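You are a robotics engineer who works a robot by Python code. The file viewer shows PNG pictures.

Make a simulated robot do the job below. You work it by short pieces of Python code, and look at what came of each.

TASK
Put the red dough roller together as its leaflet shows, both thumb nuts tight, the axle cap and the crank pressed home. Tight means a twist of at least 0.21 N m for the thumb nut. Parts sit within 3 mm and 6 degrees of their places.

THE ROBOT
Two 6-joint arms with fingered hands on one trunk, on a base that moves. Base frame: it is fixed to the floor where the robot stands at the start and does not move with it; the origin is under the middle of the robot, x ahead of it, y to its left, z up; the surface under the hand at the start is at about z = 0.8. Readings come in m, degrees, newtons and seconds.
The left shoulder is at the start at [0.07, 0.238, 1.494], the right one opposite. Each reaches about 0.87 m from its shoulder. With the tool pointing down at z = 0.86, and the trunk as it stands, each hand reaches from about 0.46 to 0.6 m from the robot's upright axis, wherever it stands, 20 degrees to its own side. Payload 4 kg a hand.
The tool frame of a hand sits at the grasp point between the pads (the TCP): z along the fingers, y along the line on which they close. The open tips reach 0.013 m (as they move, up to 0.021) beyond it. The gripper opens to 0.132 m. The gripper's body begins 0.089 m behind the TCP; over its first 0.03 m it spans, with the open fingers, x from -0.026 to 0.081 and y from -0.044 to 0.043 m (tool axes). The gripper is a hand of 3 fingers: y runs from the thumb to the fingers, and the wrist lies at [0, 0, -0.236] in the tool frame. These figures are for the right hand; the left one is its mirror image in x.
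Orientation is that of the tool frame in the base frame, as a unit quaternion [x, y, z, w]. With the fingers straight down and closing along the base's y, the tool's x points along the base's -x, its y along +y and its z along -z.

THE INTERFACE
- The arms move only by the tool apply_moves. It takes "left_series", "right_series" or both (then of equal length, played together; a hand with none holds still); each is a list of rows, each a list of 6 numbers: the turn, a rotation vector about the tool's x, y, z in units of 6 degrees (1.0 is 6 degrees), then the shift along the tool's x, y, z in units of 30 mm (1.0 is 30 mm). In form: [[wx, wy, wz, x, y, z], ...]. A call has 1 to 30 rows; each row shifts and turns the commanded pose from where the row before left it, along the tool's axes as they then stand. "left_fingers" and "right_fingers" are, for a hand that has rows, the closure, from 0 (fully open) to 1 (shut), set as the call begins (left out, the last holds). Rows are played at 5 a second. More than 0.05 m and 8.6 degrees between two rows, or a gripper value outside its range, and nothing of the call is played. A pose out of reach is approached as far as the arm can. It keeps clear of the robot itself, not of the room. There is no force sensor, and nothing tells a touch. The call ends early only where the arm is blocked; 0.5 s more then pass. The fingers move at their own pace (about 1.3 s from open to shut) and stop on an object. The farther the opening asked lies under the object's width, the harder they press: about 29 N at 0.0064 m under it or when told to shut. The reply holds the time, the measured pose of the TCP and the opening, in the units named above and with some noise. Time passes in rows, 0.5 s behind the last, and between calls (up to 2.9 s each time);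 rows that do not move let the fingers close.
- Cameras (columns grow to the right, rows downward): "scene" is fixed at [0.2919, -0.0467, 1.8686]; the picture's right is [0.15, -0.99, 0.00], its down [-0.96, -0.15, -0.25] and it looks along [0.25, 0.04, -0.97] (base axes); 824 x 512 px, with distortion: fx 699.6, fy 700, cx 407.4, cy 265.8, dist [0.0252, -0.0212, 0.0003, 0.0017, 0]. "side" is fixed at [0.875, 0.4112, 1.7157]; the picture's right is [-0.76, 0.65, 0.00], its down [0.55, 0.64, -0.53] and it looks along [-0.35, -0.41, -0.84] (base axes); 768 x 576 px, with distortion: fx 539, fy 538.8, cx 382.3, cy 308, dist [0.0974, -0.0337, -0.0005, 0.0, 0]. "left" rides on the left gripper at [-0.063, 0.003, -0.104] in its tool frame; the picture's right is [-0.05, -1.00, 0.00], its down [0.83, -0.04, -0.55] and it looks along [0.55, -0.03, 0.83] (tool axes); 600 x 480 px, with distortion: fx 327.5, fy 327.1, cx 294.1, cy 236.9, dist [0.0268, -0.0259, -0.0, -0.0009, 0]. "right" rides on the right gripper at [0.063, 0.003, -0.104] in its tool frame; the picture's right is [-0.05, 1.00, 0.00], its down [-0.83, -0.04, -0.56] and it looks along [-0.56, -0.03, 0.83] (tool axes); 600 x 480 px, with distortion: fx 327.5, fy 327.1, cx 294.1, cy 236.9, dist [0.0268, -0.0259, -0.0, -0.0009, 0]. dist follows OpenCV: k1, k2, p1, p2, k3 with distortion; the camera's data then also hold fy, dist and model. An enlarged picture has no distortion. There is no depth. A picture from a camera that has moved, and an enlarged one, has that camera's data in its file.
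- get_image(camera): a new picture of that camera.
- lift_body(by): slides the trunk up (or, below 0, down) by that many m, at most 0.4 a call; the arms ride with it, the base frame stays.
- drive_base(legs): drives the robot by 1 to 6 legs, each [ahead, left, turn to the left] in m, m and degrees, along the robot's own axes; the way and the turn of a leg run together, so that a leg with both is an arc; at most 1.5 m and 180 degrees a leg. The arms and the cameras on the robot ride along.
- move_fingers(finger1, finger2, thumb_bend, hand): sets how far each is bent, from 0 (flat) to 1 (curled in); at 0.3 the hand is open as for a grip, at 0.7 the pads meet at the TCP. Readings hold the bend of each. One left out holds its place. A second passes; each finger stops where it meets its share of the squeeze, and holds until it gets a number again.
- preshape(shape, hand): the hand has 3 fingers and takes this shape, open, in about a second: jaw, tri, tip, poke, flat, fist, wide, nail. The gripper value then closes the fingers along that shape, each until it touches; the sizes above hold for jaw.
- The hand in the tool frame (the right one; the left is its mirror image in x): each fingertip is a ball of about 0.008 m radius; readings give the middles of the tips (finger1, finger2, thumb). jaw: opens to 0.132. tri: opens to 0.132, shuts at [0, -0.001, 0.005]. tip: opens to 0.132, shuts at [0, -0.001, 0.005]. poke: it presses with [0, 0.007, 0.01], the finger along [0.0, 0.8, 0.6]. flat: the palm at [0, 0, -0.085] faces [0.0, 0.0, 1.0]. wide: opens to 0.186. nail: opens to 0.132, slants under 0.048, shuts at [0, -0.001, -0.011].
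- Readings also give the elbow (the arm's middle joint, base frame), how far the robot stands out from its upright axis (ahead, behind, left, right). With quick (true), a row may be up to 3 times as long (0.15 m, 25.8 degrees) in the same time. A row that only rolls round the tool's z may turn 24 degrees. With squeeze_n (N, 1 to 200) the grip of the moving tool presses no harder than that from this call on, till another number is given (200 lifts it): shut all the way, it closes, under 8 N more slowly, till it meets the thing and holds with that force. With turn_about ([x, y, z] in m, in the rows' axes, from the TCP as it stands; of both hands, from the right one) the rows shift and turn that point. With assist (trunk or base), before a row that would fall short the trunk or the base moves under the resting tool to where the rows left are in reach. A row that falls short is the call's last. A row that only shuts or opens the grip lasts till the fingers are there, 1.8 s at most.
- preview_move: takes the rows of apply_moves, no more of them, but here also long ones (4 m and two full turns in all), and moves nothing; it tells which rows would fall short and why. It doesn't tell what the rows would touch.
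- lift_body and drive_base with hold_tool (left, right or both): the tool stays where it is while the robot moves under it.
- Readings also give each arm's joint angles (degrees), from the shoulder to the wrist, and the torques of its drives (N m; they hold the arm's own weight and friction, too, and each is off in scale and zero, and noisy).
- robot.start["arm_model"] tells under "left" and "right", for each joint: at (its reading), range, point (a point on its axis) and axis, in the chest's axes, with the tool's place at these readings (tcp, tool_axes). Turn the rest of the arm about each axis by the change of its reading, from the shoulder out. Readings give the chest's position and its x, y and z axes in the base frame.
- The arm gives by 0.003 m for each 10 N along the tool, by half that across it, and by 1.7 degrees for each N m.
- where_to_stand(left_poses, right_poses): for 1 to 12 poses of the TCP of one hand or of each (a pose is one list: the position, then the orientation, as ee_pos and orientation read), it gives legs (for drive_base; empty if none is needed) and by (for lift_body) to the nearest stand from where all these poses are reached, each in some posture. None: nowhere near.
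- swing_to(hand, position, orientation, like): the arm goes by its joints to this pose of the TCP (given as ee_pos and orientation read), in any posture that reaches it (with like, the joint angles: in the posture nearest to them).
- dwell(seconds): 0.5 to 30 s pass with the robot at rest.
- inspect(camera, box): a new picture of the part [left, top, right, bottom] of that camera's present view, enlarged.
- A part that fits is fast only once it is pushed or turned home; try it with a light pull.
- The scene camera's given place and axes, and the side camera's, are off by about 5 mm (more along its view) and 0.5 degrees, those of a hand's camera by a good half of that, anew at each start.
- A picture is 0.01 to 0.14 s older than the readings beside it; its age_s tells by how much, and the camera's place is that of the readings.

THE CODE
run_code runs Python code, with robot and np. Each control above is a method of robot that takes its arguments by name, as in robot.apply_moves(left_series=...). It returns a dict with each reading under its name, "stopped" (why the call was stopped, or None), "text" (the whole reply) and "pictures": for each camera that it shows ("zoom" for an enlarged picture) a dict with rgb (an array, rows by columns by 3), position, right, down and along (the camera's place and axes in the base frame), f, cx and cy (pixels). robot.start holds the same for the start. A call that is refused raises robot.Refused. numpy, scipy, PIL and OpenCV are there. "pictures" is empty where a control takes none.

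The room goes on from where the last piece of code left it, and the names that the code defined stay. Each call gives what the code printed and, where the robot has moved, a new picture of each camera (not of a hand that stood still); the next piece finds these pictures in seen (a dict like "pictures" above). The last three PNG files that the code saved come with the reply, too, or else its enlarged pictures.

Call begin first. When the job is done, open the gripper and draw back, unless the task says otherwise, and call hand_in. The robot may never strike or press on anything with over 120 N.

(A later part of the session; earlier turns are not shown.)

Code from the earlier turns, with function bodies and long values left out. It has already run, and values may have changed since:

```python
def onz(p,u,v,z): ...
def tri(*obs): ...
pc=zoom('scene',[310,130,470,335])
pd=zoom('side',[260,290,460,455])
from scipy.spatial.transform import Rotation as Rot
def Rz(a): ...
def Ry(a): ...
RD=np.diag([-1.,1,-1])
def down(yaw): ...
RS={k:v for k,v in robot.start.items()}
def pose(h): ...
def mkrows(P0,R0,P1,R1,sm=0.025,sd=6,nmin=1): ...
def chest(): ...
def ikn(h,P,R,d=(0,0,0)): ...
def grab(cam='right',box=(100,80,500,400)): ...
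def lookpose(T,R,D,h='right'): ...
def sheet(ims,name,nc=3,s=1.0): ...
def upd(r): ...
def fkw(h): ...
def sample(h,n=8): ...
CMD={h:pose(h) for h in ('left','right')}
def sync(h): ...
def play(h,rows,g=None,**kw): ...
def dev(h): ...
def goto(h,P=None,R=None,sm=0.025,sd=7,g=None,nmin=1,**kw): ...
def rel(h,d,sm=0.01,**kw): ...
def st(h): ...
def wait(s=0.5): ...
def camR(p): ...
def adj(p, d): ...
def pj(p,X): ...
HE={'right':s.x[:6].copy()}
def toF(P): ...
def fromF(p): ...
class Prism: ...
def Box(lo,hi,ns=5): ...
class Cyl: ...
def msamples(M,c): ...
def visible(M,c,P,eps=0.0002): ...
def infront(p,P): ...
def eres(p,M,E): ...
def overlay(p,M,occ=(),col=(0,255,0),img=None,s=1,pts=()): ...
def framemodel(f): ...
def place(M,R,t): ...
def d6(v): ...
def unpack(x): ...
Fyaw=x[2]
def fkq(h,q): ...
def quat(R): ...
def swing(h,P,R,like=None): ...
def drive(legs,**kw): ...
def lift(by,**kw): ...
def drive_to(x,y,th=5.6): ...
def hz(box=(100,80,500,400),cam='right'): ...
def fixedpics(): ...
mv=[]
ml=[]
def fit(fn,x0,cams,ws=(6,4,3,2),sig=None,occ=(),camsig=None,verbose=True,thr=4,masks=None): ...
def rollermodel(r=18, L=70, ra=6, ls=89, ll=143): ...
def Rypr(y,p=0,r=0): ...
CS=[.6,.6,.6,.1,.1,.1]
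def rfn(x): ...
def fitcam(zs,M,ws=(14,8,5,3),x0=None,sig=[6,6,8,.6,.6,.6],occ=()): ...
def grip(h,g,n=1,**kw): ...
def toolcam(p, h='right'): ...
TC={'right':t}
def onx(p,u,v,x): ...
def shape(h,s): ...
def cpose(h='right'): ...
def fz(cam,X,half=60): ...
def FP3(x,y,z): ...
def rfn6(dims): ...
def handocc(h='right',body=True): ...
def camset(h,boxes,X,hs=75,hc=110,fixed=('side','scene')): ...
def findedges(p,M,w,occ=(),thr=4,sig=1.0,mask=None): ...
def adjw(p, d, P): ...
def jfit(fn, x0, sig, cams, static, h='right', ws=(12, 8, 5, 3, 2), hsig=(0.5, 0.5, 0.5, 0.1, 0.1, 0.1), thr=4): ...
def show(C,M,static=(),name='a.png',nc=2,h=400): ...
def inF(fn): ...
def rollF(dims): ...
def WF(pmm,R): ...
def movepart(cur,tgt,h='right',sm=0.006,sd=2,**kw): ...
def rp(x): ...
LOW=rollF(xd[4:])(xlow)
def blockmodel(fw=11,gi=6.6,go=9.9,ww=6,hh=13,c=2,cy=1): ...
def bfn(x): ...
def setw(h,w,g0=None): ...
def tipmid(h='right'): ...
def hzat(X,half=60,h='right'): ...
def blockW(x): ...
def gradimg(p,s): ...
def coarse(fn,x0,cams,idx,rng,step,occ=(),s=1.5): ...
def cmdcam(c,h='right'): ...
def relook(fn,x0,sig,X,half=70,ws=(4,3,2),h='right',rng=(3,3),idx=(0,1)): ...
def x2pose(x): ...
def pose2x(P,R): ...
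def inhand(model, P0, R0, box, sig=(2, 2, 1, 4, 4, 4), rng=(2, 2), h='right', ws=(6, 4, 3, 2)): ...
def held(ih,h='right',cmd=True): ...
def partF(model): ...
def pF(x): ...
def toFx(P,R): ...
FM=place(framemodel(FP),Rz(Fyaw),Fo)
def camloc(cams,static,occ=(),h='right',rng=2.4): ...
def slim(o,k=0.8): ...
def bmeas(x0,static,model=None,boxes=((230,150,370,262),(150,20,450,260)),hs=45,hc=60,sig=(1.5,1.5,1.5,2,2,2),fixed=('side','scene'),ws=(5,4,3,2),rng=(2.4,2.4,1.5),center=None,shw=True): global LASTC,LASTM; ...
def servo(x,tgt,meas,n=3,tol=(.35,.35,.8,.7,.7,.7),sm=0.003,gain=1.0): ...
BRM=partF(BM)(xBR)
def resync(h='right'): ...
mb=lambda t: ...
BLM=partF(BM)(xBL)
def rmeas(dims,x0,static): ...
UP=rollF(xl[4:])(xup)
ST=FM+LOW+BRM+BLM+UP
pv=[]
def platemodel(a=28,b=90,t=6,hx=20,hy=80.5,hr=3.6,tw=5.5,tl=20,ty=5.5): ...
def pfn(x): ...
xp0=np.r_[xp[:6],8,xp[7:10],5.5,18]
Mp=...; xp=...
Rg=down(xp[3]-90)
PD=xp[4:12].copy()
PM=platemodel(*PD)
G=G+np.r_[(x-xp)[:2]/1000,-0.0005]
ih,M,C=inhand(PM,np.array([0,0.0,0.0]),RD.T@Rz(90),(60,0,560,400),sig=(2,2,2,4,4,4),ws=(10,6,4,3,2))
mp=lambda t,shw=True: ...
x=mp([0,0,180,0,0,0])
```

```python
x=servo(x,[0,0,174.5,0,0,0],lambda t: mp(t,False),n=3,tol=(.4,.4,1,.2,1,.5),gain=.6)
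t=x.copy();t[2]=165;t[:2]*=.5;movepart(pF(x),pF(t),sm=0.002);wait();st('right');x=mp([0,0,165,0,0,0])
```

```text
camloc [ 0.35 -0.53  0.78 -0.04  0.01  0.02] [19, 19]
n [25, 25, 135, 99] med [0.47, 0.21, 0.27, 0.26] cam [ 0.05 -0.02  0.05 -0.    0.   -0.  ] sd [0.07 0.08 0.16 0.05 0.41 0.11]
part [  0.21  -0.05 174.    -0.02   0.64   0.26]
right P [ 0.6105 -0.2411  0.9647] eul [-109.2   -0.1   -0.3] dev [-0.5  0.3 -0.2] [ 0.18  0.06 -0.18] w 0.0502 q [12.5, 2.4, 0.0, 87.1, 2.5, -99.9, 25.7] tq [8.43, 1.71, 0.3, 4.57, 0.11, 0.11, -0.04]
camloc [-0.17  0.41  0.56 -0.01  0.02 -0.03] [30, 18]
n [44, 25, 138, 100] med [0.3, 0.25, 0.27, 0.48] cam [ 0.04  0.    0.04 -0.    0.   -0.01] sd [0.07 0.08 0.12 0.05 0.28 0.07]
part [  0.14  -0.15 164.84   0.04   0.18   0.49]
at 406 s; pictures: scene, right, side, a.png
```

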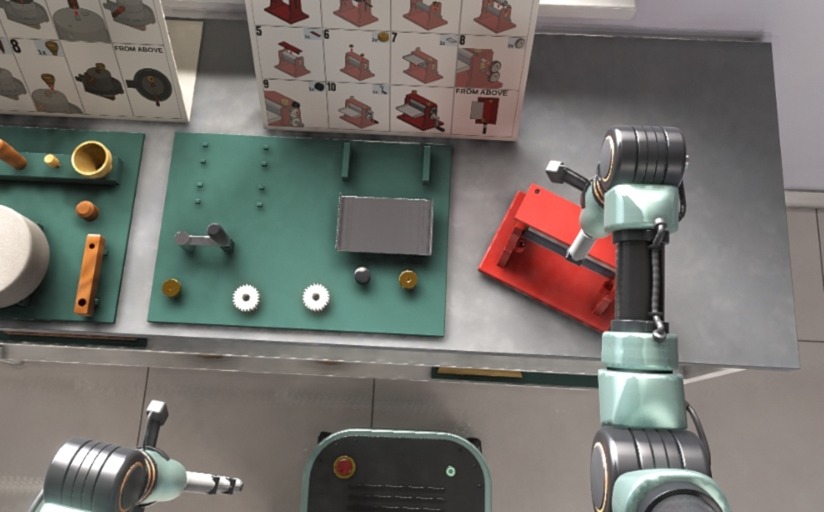

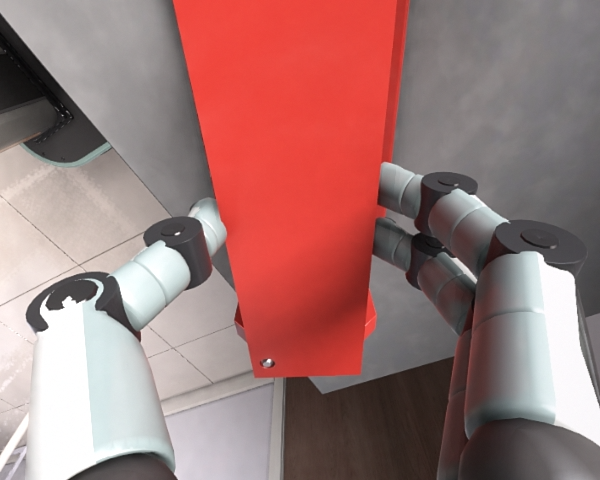

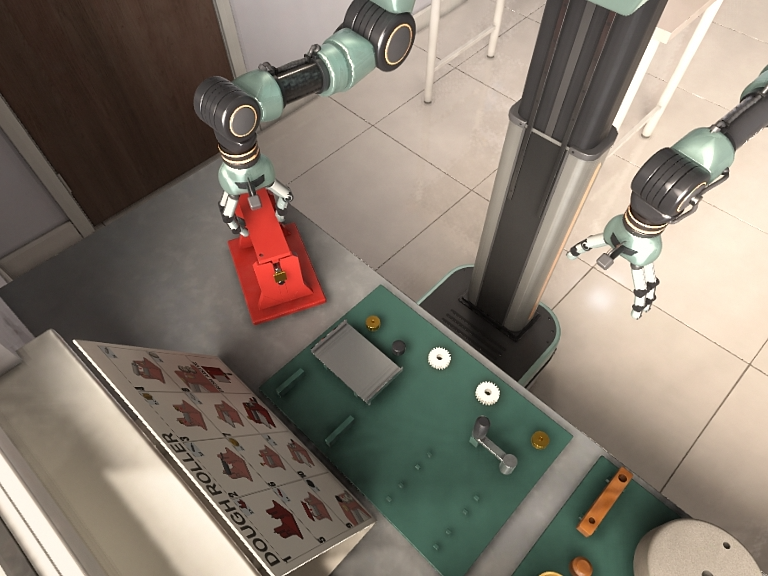

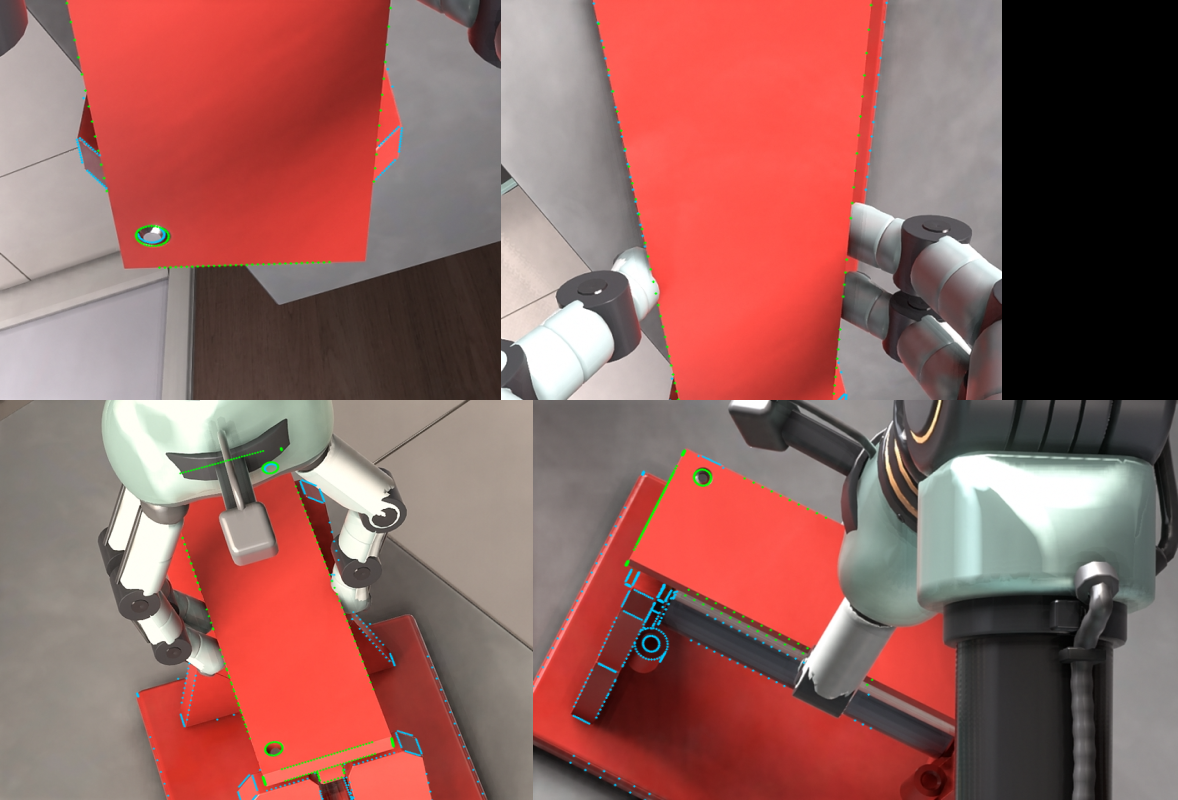

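```python
rel('right',[0,0,-0.0098],sm=0.002);wait();st('right');x=mp([0,0,155.4,0,0,0],False)
grip('right',0.46);wait();rel('right',[0,0,0.04],sm=0.008);goto('right',FP3(0,10,245),down(Fyaw-90));wait()
x=bmeas([0,0,155.4,0,0,0],ST,PM,boxes=((150,40,450,300),),hs=65,hc=100,sig=(2,2,2,1,2,2));xtop=x.copy();show(LASTC,LASTM,ST,nc=3)
```

```text
right P [ 0.611  -0.2406  0.9552] eul [-109.2   -0.1   -0.3] dev [0.  0.8 0.1] [ 0.18  0.06 -0.18] w 0.0502 q [12.5, 2.3, 0.0, 85.4, 2.4, -98.1, 25.6] tq [8.88, 1.68, 0.3, 4.54, 0.14, 0.1, -0.01]
camloc [ 0.01  0.23 -0.01  0.02  0.05  0.03] [54, 17]
n [38, 24, 134, 96] med [0.23, 0.25, 0.26, 0.26] cam [-0.02 -0.01 -0.02 -0.    0.    0.  ] sd [0.06 0.08 0.13 0.05 0.33 0.07]
part [  0.53   0.24 155.27   0.03   0.01  -0.11]
g 0.46 w 0.0706 tips [[0.0125, 0.0435, 0.0048], [-0.0117, 0.0433, 0.0059], [-0.0002, -0.0444, 0.0034]] bend [0.48, 0.49, 0.49]
camloc [-0.11  0.32  0.25  0.02  0.05  0.01] [116]
n [59, 182, 106] med [0.25, 0.26, 0.27] cam [ 0.05  0.06 -0.03  0.01 -0.   -0.  ] sd [0.06 0.09 0.15 0.05 0.4  0.08]
part [  0.06   0.17 154.85   0.02   0.44  -0.12]
at 412 s; pictures: scene, right, side, a.png
```

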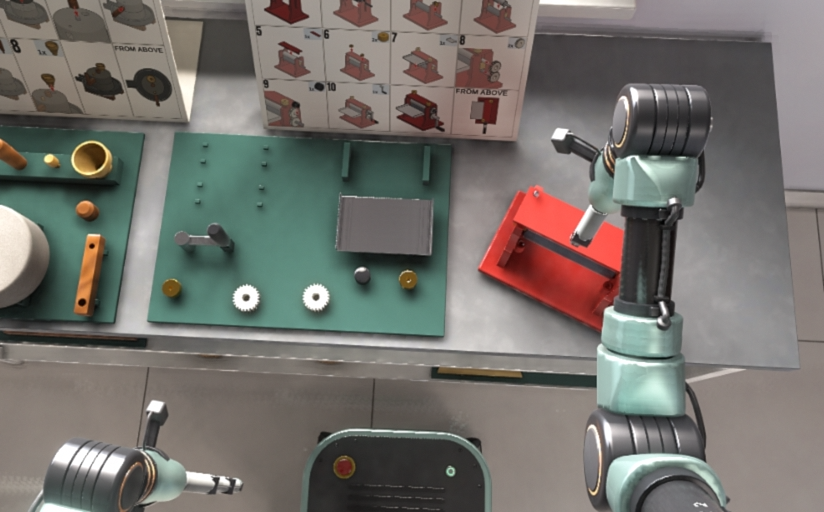

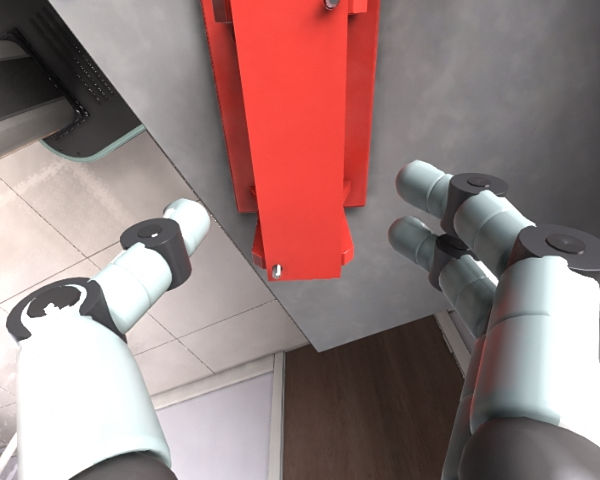

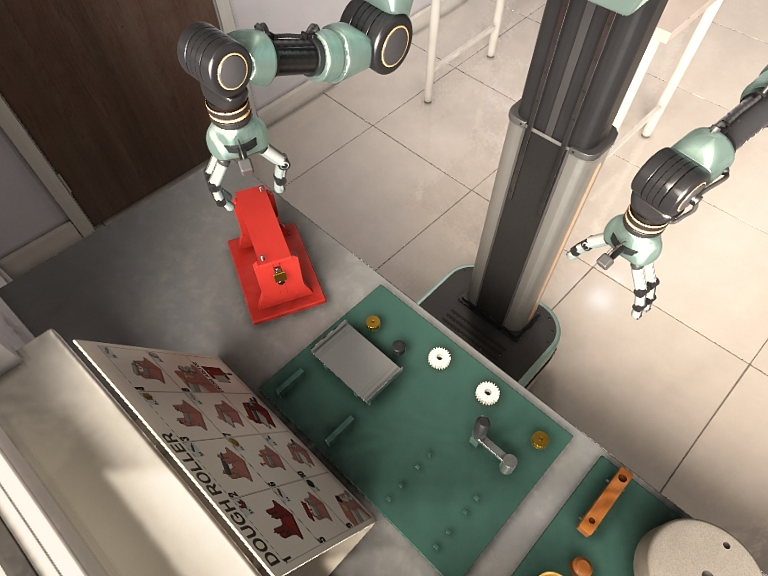

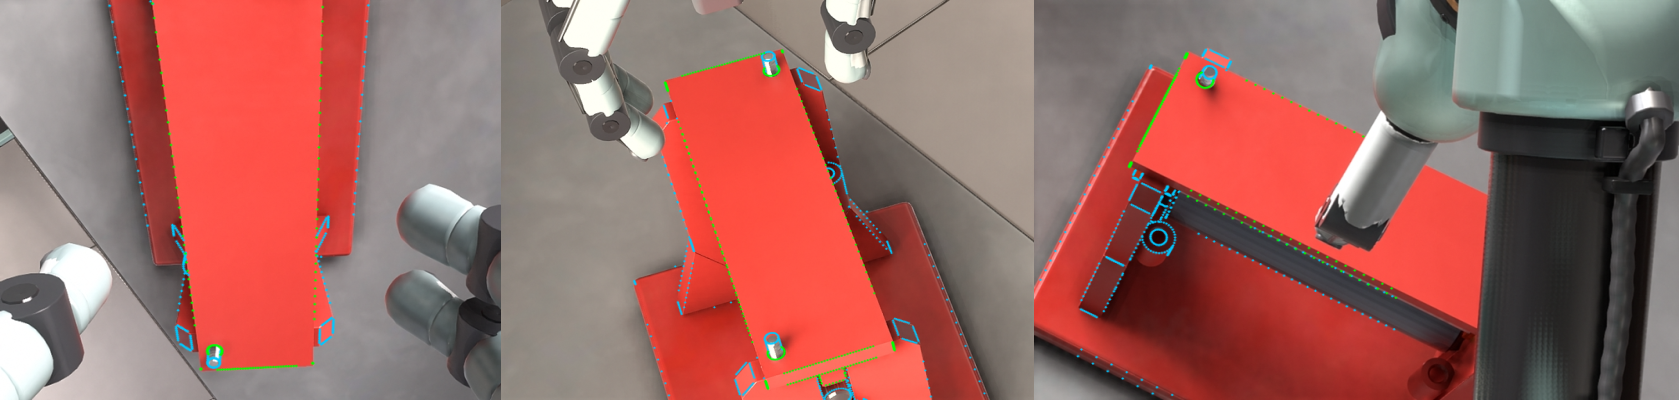

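```python
xtop=np.array([0.1,0.1,155.2,0,0,0]);TOP=partF(PM)(xtop);ST=FM+LOW+BRM+BLM+UP+TOP
goto('right',[0.58,-0.25,1.05],down(-110));drive_to(0.075,0.24)
N=np.array([0.5422,-0.0083,0.817]);nv_=[];cv_=[]
setw('right',0.05)
for yaw,tl in ((-190,0),(-100,-15),(-10,0)):
    R=Rz(yaw)@Ry(tl)@RD;P=lookpose(N,R,0.2);print(P,ikn('right',P,R))
    goto('right',P,R);wait();nv_.append(hz(hzat(N,50)))
sheet([b['rgb'] for b in nv_],'a.png')
```

```text
base [0.0715, 0.2389, 6.4]
g 0.621 w 0.0504 [[0.0121, 0.0331, 0.0046], [-0.0123, 0.0332, 0.0049], [0.0002, -0.0332, 0.0028]]
[ 0.5897 -0.0197  0.8787] (array([ 14.6,   9.4,   0. ,  67.4,   9.2, -82.4, 102.8]), np.float64(0.0))
[0.5561 0.0533 0.864 ] (array([ 13.8,  -6.9,   0. ,  64.6, -21.1, -84. ,  21.6]), np.float64(0.0))
[0.4947 0.0031 0.8787] (array([ -3.3,   7.2,   0. ,  89.4,   7.2, -86.3, -73.7]), np.float64(0.0))
at 431 s; pictures: scene, right, left, side, a.png
```

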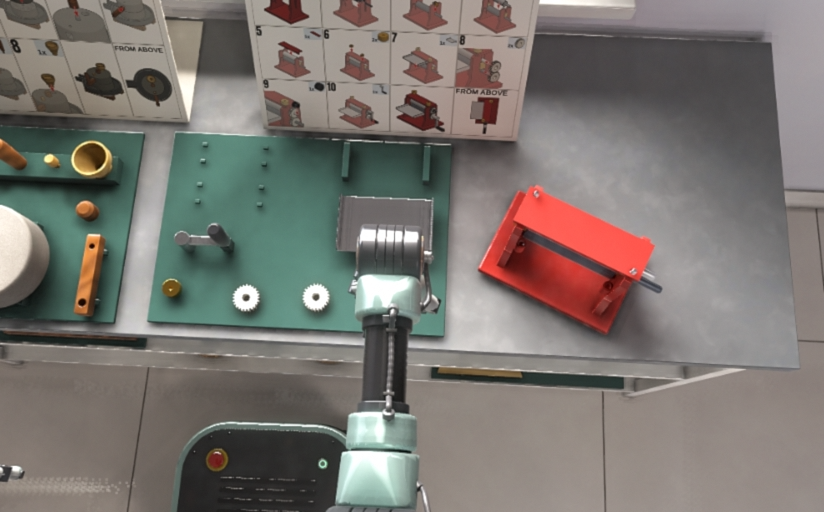

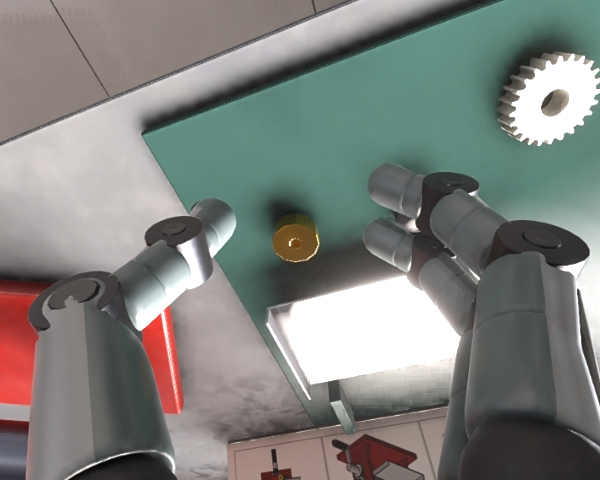

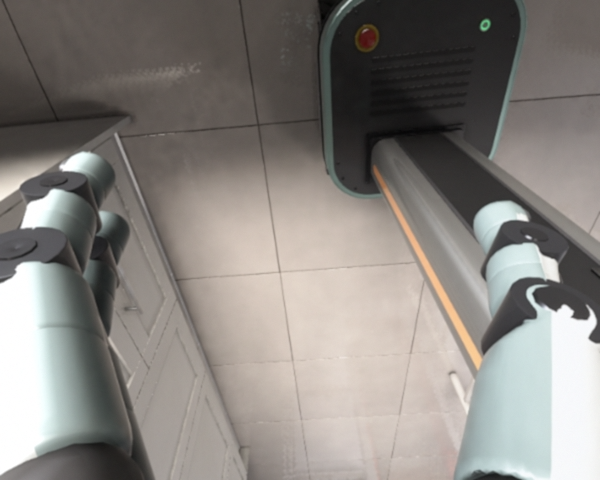

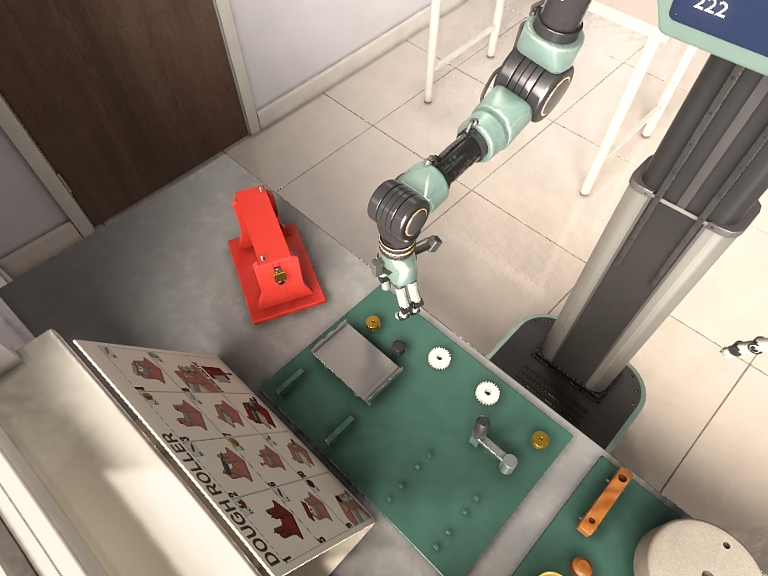

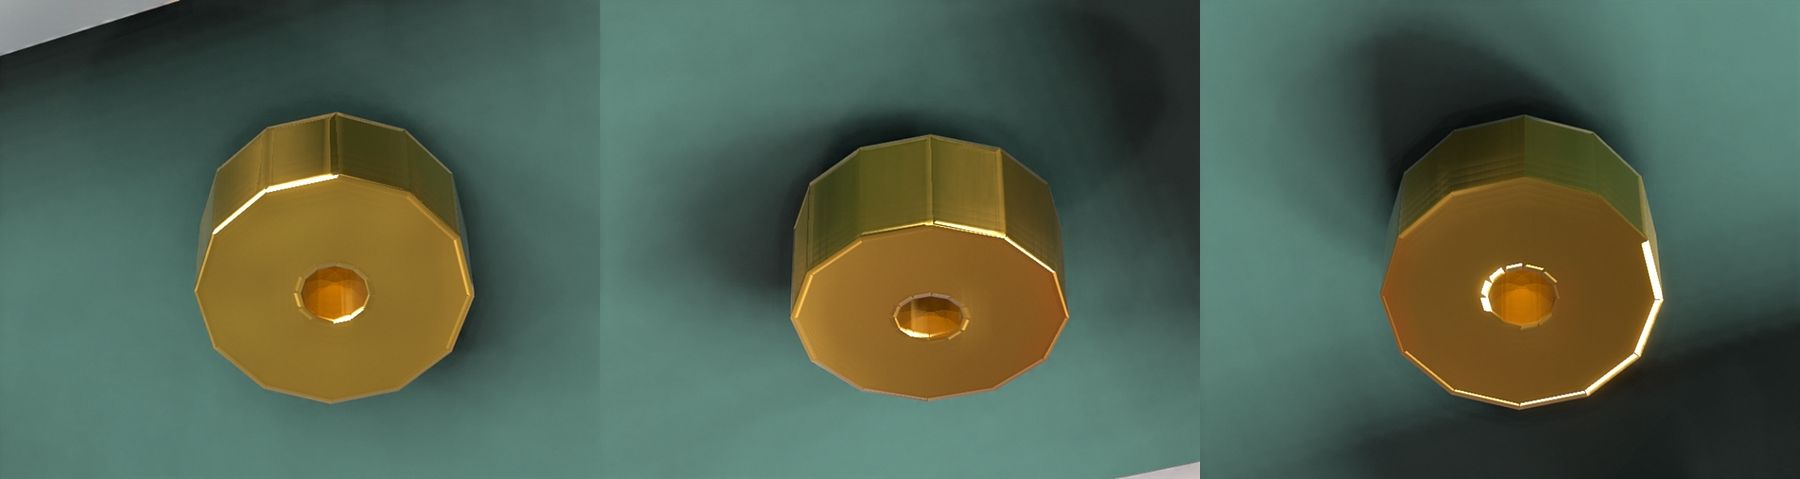

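```python
def nutmodel(R=13.7,h=12,hr=3.4):
    k=1e-3;a=np.arange(12)*np.pi/6
    return [Prism(np.c_[R*k*np.cos(a),R*k*np.sin(a),np.full(12,-h*k)],[0,0,h*k],ns=3),Cyl([0,0,-h*k],[0,0,0],hr*k,rims=(1,),sil=False,solid=False,nr=16)]
Xn,e=tri((nv_[0],334,292),(nv_[1],330,316),(nv_[2],321,296));print(Xn,e)
v=onz(nv_[0],473,294,Xn[2])-Xn;y0=np.degrees(np.arctan2(v[1],v[0]))%30;print(y0,np.linalg.norm(v))
nfn=lambda x: place(nutmodel(*x[4:7]),Rz(x[3]),x[:3]/1000)
xn,M,C=fit(nfn,np.r_[Xn*1000,y0,13.7,12,3.4],nv_,ws=(14,10,6,4,3),camsig=CS,sig=[2,2,2,3,1,2,1]);print(xn);show(C,M,nc=3,h=300)
```

```text
[ 0.5422 -0.009   0.8232] [0.0002, 0.0001, 0.0002]
16.448313204882552 0.013825016953157108
n [88, 87, 82] med [0.22, 0.25, 0.26]
[542.3198  -8.9743 823.4573  15.8119  13.8142  11.8292   3.2768]
at 431 s; pictures: a.png
```

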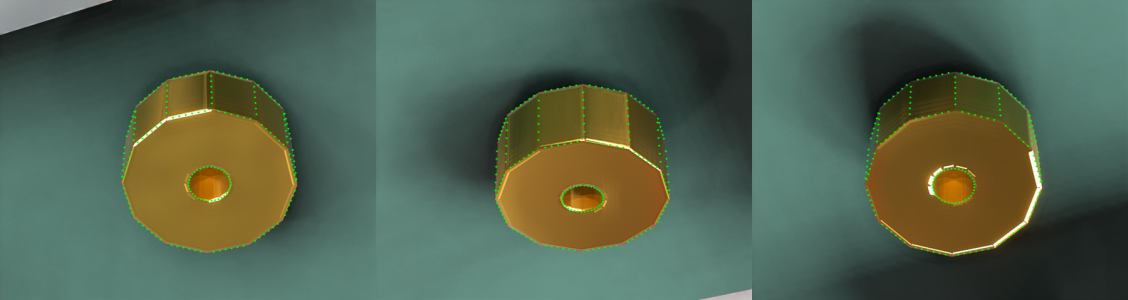

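```python
NM=nutmodel(*xn[4:7])
def nutW(x): return place(NM,Rypr(*x[3:6]),x[:3]/1000)
def picknut(xn,yaw,sq=15):
    Nc=xn[:3]/1000;Rg=down(yaw);x0=np.r_[xn[:4],0,0]
    goto('right',Nc+[0,0,0.05],Rg);setw('right',0.036);resync()
    off=lambda: Rg@(tipmid()+[0,0.0015,0])
    G=Nc+[0,0,-0.0052]-off();goto('right',G+[0,0,0.02],Rg,sm=0.01);wait();st('right')
    x,M,C=relook(nutW,x0,[2,2,.3,2,.01,.01],Nc);print(x-x0)
    G=np.r_[x[:2]/1000,Nc[2]]+[0,0,-0.0052-dev('right')[0][2]/2000]-off()
    goto('right',G+[0,0,0.012],Rg,sm=0.005);goto('right',G,Rg,sm=0.004);wait();a=hz((190,130,430,322))
    grip('right',1.0,squeeze_n=sq);wait(1);b=hz((190,130,430,322))
    rel('right',[0,0,0.03],sm=0.006);wait();st('right');print(RS['right_fingertips'])
    ih,M2,C2=inhand(NM,np.array([0,0.0015,-0.0005]),RD.T@Rz(15),(230,160,370,272))
    sheet([overlay(C[0],M),a['rgb'],b['rgb'],overlay(C2[0],M2)],'a.png',4,0.7)
    return ih
ih=picknut(xn,0.8)
```

```text
g 0.727 w 0.0374 [[0.0114, 0.0257, 0.0049], [-0.0118, 0.0255, 0.0048], [-0.0004, -0.0265, 0.0039]]
right P [ 0.541  -0.0102  0.8424] eul [ 0.3 -0.2 -0. ] dev [-1.  -0.2 -0.2] [ 0.   -0.23 -0.46] w 0.0374 q [6.0, 8.0, 0.0, 72.2, 8.1, -78.1, -86.4] tq [6.37, 3.1, 0.18, 3.7, 0.08, 0.07, -0.01]
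n [79] med [0.25]
[-1.214  -0.8435 -0.3911  0.2493  0.0002  0.0001]
g 1.0 w 0.0208 tips [[0.0118, 0.0173, 0.0049], [-0.0112, 0.018, 0.005], [-0.0002, -0.0195, 0.0031]] bend [0.64, 0.64, 0.63]
right P [ 0.5399 -0.0111  0.8515] eul [ 0.3 -0.2 -0. ] dev [-0.9 -0.2 -1.2] [ 0.   -0.23 -0.46] w 0.0209 q [5.2, 8.5, 0.0, 74.9, 8.5, -80.0, -86.1] tq [6.54, 2.9, 0.22, 3.42, 0.08, 0.03, -0.08]
[[0.0118, 0.0173, 0.0049], [-0.0127, 0.0178, 0.0046], [-0.0001, -0.0172, 0.0026]]
n [41] med [0.21]
in hand [-0.9437  1.3693  0.5164  0.9856 -0.4666  0.3639]
at 442 s; pictures: scene, right, side, a.png
```

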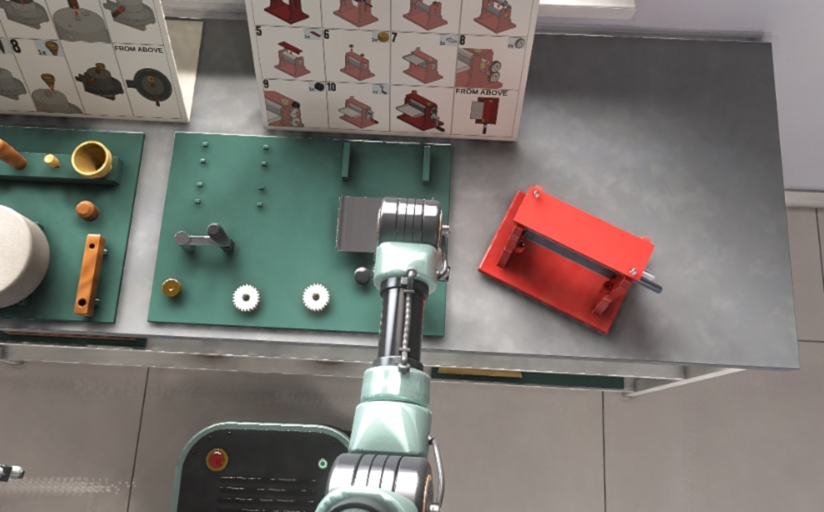

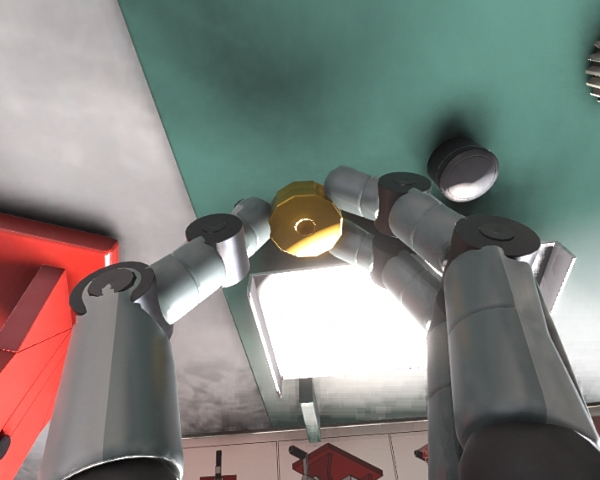

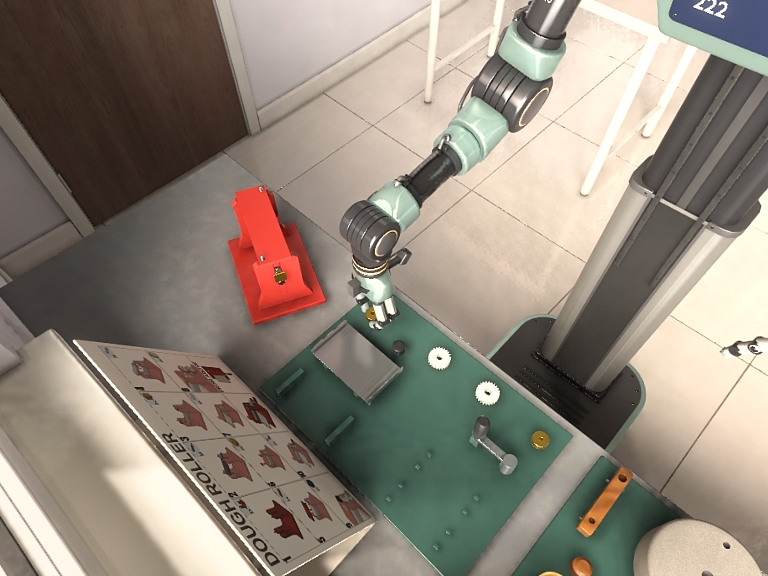

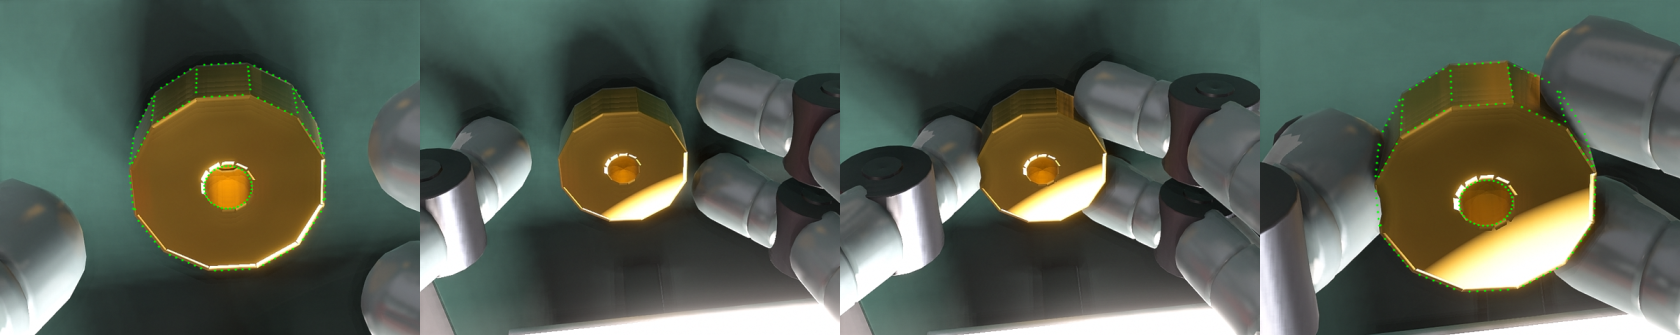

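```python
rel('right',[0,0,0.17],sm=0.02);goto('right',[0.56,0.0,1.04],down(65));drive_to(0.09,-0.10)
SR=np.array([-20,-80.7]);SL=np.array([20,80.7])
def nuthover(S,z):
    P,R=held(ih);yw=toFx(P,R)[3];t=np.array([S[0],S[1],z,yw,0,0])
    movepart(held(ih),pF(t+[0,0,20,0,0,0]),sm=0.012);wait();resync();movepart(held(ih),pF(t));wait();st('right');return t
t=nuthover(SR,186)
mn=lambda t,shw=True: bmeas(t,ST,NM,boxes=((230,150,370,262),(120,0,480,288)),hs=45,hc=55,sig=(1.5,1.5,1.5,2,2,2),shw=shw)
x=mn(t)
```

```text
base [0.086, -0.0969, 6.4]
right P [ 0.5642 -0.3127  0.9866] eul [64.7  0.3  0.8] dev [-2.4 -0.3  0.1] [ 0.02 -0.26 -0.16] w 0.0209 q [6.6, 6.0, 0.0, 98.2, 6.4, -105.7, -147.3] tq [6.85, 2.93, 0.32, 3.91, 0.05, 0.03, -0.06]
camloc [ 0.11 -0.19 -0.3   0.1  -0.09 -0.05] [67, 267]
n [61, 63, 64, 1] med [0.51, 0.32, 0.45, 0.79] cam [ 0.    0.01 -0.03  0.   -0.   -0.  ] sd [0.05 0.06 0.08 0.47 0.35 0.46]
part [-20.57 -81.99 185.92 100.01   0.91   1.28]
at 455 s; pictures: scene, right, left, side, a.png
```

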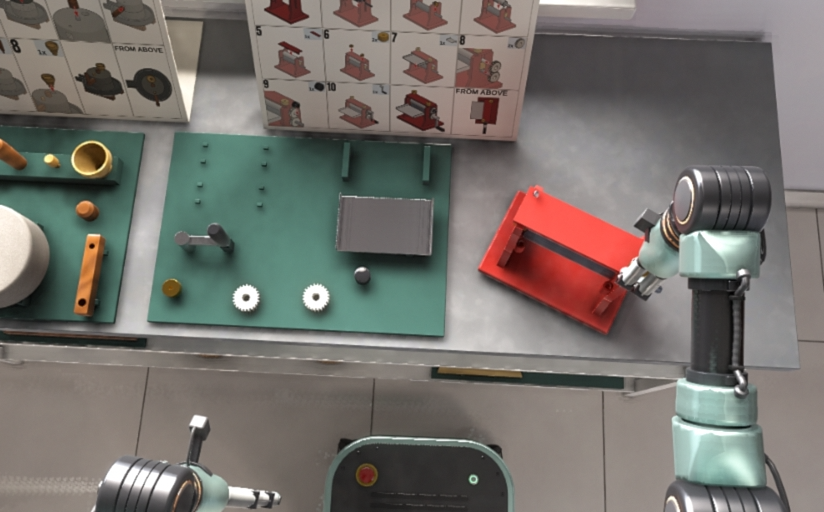

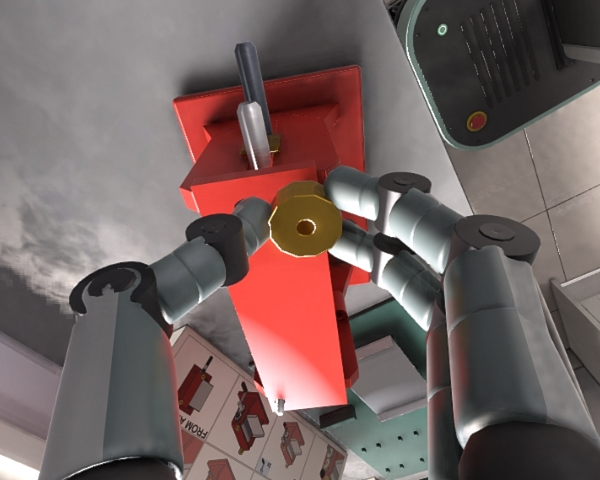

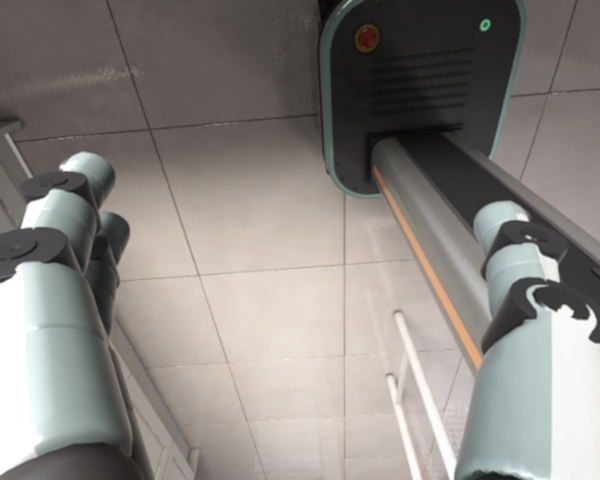

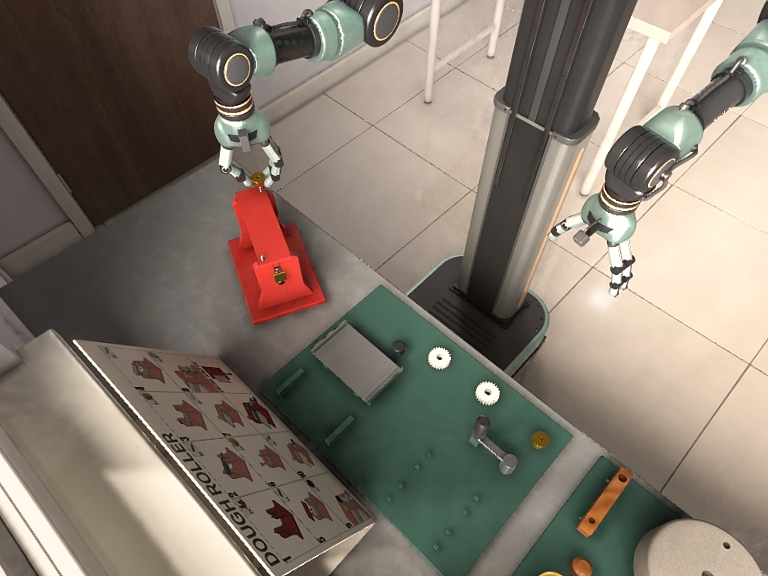

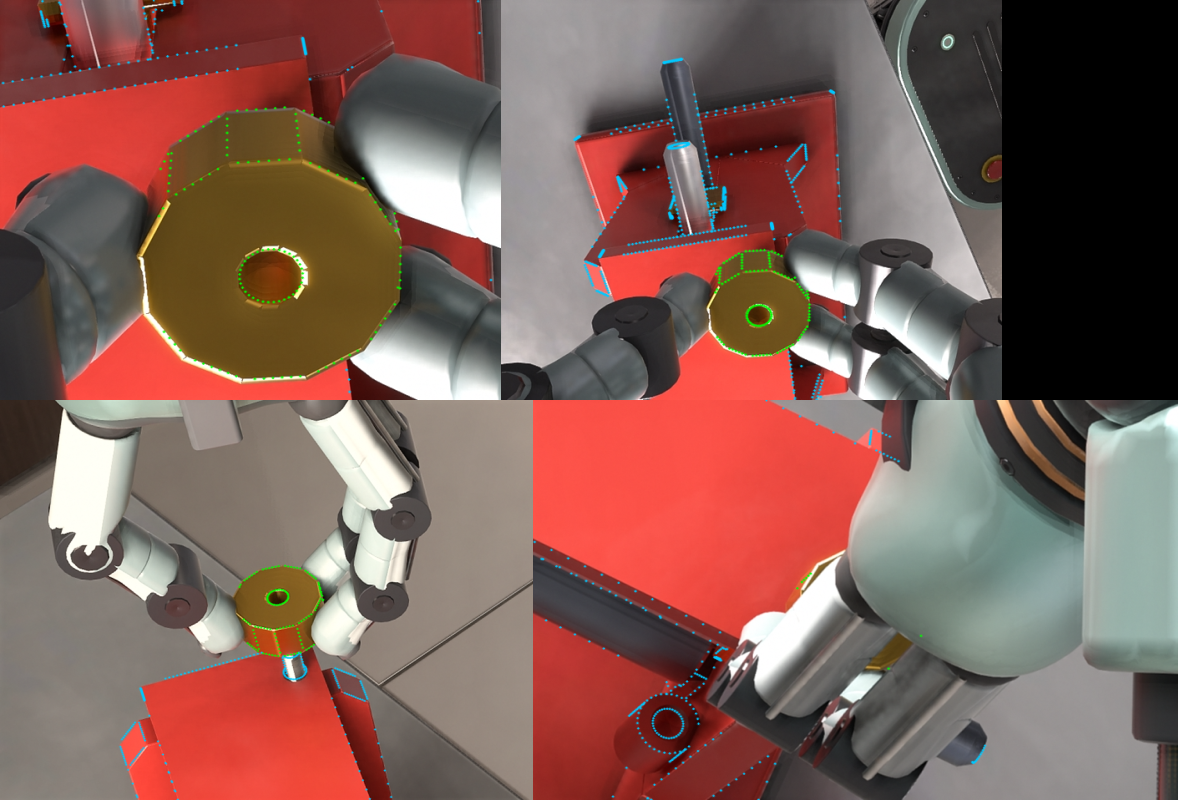

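```python
def toolfromcam(c,h='right'):
    R=camR(c)@camR(TC[h]).T;return c['position']-R@TC[h]['position'],R
def ih_from(x):
    P,R=toolfromcam(LASTC[0]);Pp,Rp=pF(x);return R.T@(Pp-P),R.T@Rp
def ihp(ih,R0=RD.T): return np.r_[ih[0]*1000,np.degrees(Rot.from_matrix(ih[1]@R0.T).as_rotvec())].round(2)
print(ihp(ih_from(x)))
t=np.array([*SR,182.5,x[3],0,0]);x=servo(x,t,lambda t: mn(t,False),n=3,tol=(.35,.35,1,3,.8,.8),gain=.6);print(ihp(ih_from(x)))
for k in range(3):
    t=x.copy();t[2]-=2;rel('right',[0,0,-0.002],sm=0.001);wait();st('right');x=mn(t);print(ihp(ih_from(x)))
    if x[2]-t[2]>1.2: break
```

```text
[ -1.25   1.53   1.38  -0.23   1.03 -16.2 ]
camloc [ 0.82 -1.54 -0.73  0.12 -0.13 -0.03] [64, 268]
n [55, 60, 60, 3] med [0.54, 0.28, 0.47, 1.18] cam [ 0.01 -0.   -0.03  0.01 -0.   -0.  ] sd [0.05 0.06 0.08 0.54 0.35 0.48]
part [-19.9  -80.35 182.38 100.67   0.92   1.2 ]
camloc [ 0.22 -2.42 -0.26  0.07 -0.15 -0.  ] [58, 272]
n [56, 60, 60, 13] med [0.55, 0.26, 0.37, 0.66] cam [-0.   -0.01 -0.01  0.   -0.   -0.  ] sd [0.05 0.06 0.08 0.53 0.34 0.48]
part [-19.98 -80.33 182.37 100.69   0.15   0.88]
camloc [-0.36  0.16  0.24  0.13 -0.1   0.01] [59, 266]
n [58, 60, 60, 11] med [0.52, 0.27, 0.48, 0.59] cam [-0.    0.01 -0.02  0.   -0.   -0.  ] sd [0.05 0.06 0.08 0.52 0.34 0.47]
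part [-20.14 -80.4  182.38 100.28   0.07   0.32]
[ -1.42   1.34   1.26  -1.06   1.94 -16.99]
right P [ 0.5652 -0.311   0.9806] eul [64.3 -1.8 -0.4] dev [-2.1  0.8 -0.7] [0.25 0.51 0.27] w 0.021 q [5.0, 6.7, 0.0, 99.2, 8.2, -102.7, -146.4] tq [6.31, 3.2, 0.3, 3.73, 0.08, 0.14, -0.05]
camloc [ 0.28 -2.07  0.68 -0.   -0.1  -0.05] [58, 267]
n [61, 60, 66, 14] med [0.52, 0.26, 0.44, 0.83] cam [-0.   -0.01  0.03  0.   -0.   -0.  ] sd [0.05 0.05 0.08 0.46 0.34 0.45]
part [-20.   -80.41 180.86 100.08   0.12   0.41]
[ -1.33   1.35   1.09  -1.17   1.99 -16.74]
right P [ 0.5673 -0.3111  0.9802] eul [64.3 -1.8 -0.4] dev [-0.   0.7  0.9] [0.25 0.51 0.27] w 0.0211 q [5.0, 6.7, 0.0, 98.8, 8.1, -102.4, -146.4] tq [6.6, 2.66, 0.11, 4.14, 0.16, 0.26, -0.07]
camloc [-0.18  0.16  0.25  0.12 -0.12 -0.05] [62, 270]
n [53, 58, 58, 10] med [0.6, 0.28, 0.46, 0.8] cam [ 0.    0.01 -0.01  0.01 -0.   -0.  ] sd [0.06 0.06 0.08 0.54 0.34 0.5 ]
part [-19.65 -80.19 179.29 100.28   0.58   0.61]
[ -1.49   1.32   1.27  -1.29   2.48 -16.93]
right P [ 0.5659 -0.3112  0.9771] eul [64.3 -1.8 -0.4] dev [-1.4  0.6 -0.2] [0.25 0.51 0.27] w 0.0211 q [4.9, 6.6, 0.0, 98.6, 8.0, -102.0, -146.5] tq [6.89, 2.81, 0.52, 4.42, 0.18, 0.25, -0.14]
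camloc [-0.35 -1.58 -0.33  0.06 -0.09 -0.04] [63, 267]
n [59, 63, 64, 12] med [0.5, 0.28, 0.48, 0.76] cam [-0.    0.   -0.02  0.   -0.   -0.  ] sd [0.05 0.06 0.08 0.52 0.33 0.46]
part [-20.15 -80.49 176.96 100.27   0.78   0.58]
[ -1.43   1.38   1.28  -1.2    2.68 -16.99]
at 462 s; pictures: scene, right, side, a.png
```

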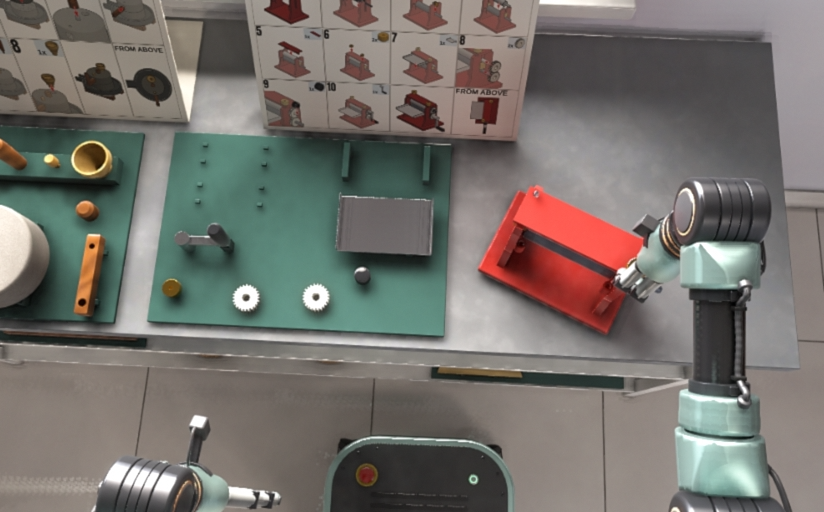

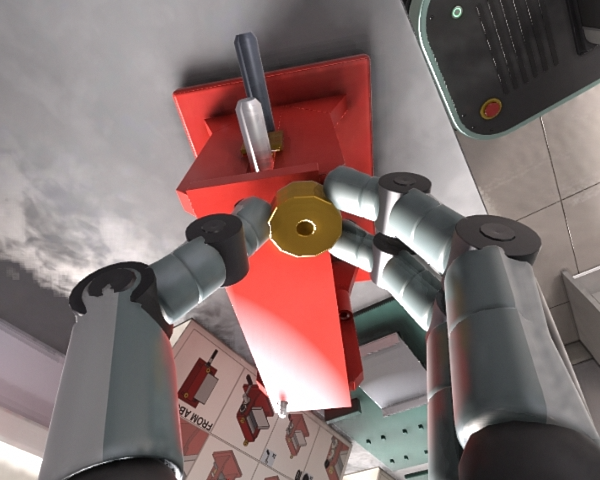

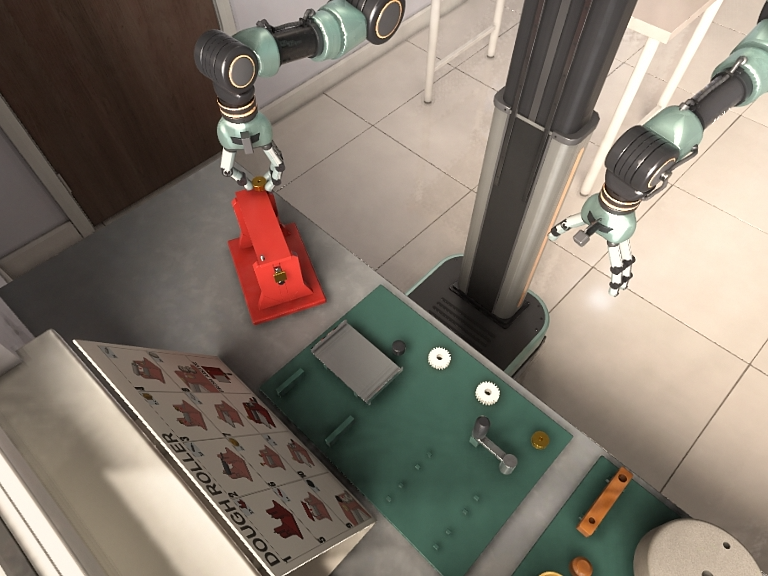

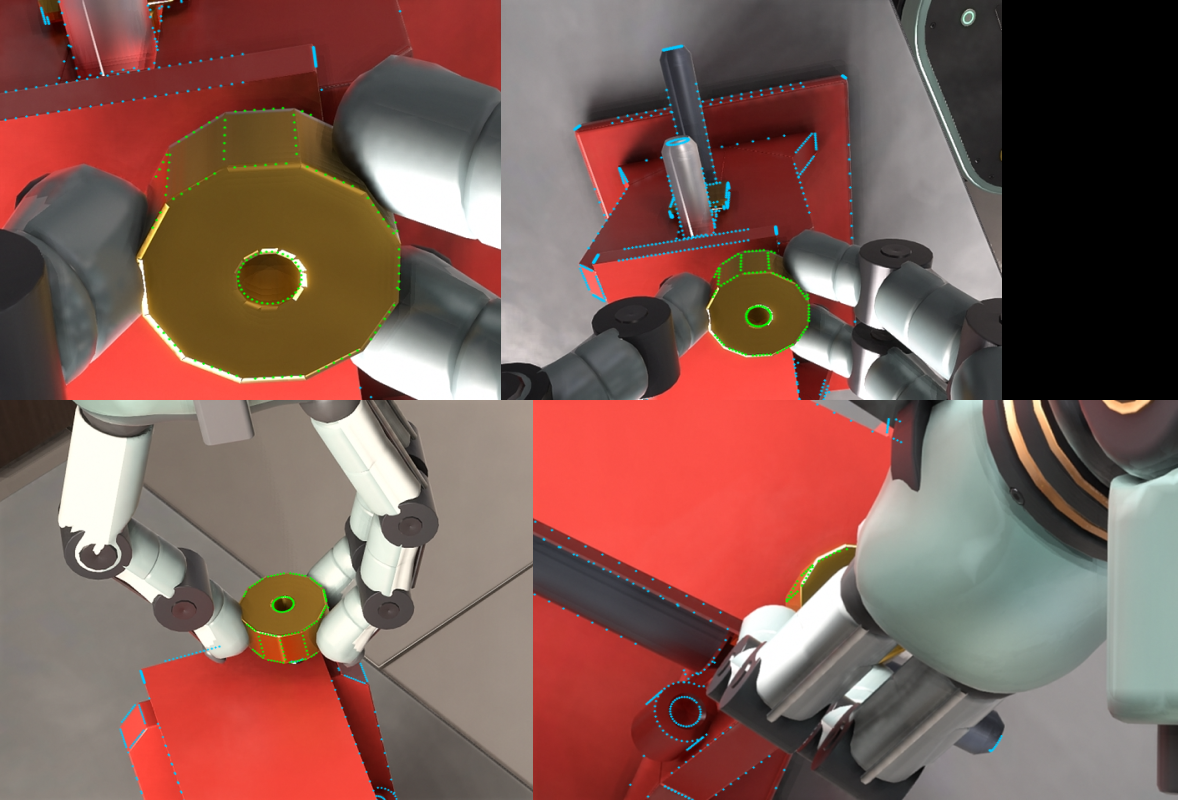

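```python
for k in range(4):
    t=x.copy();t[2]-=1.5;rel('right',[0,0,-0.0015],sm=0.001);wait();st('right');x=mn(t);print(ihp(ih_from(x)),'cmd z',CMD['right'][0][2])
    if (CMD['right'][0][2]-0.8)*1000-1.3<x[2]-2.2: break
```

```text
right P [ 0.5665 -0.3122  0.9763] eul [64.3 -1.8 -0.3] dev [-0.8 -0.4  0.5] [0.35 0.57 0.27] w 0.021 q [5.0, 6.6, 0.0, 98.2, 8.1, -101.8, -146.5] tq [7.52, 2.32, 0.31, 4.27, 0.28, 0.51, -0.04]
camloc [-0.31 -0.32 -0.19  0.12 -0.06 -0.02] [59, 258]
n [56, 57, 61, 11] med [0.6, 0.41, 0.46, 0.72] cam [ 0.   -0.   -0.01  0.01 -0.   -0.  ] sd [0.05 0.06 0.08 0.55 0.35 0.49]
part [-20.1  -80.97 175.53 100.1    0.39   1.15]
[ -1.24   1.38   1.29  -1.75   2.38 -16.8 ] cmd z 0.9758011808744831
right P [ 0.5665 -0.3122  0.9761] eul [64.3 -1.8 -0.3] dev [-0.8 -0.4  1.8] [0.35 0.57 0.27] w 0.021 q [5.0, 6.7, 0.0, 98.2, 8.1, -101.7, -146.5] tq [6.75, 2.57, 0.46, 4.03, 0.18, 0.51, -0.03]
camloc [-0.35 -0.37 -0.18  0.12 -0.06 -0.02] [64, 266]
n [56, 59, 61, 10] med [0.53, 0.36, 0.46, 0.68] cam [ 0.   -0.   -0.01  0.01 -0.   -0.  ] sd [0.05 0.06 0.08 0.55 0.35 0.48]
part [-20.09 -80.98 175.53 100.12   0.38   1.2 ]
[ -1.27   1.41   1.13  -1.84   2.39 -16.82] cmd z 0.9743011808744833
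at 464 s; pictures: scene, side, a.png
```

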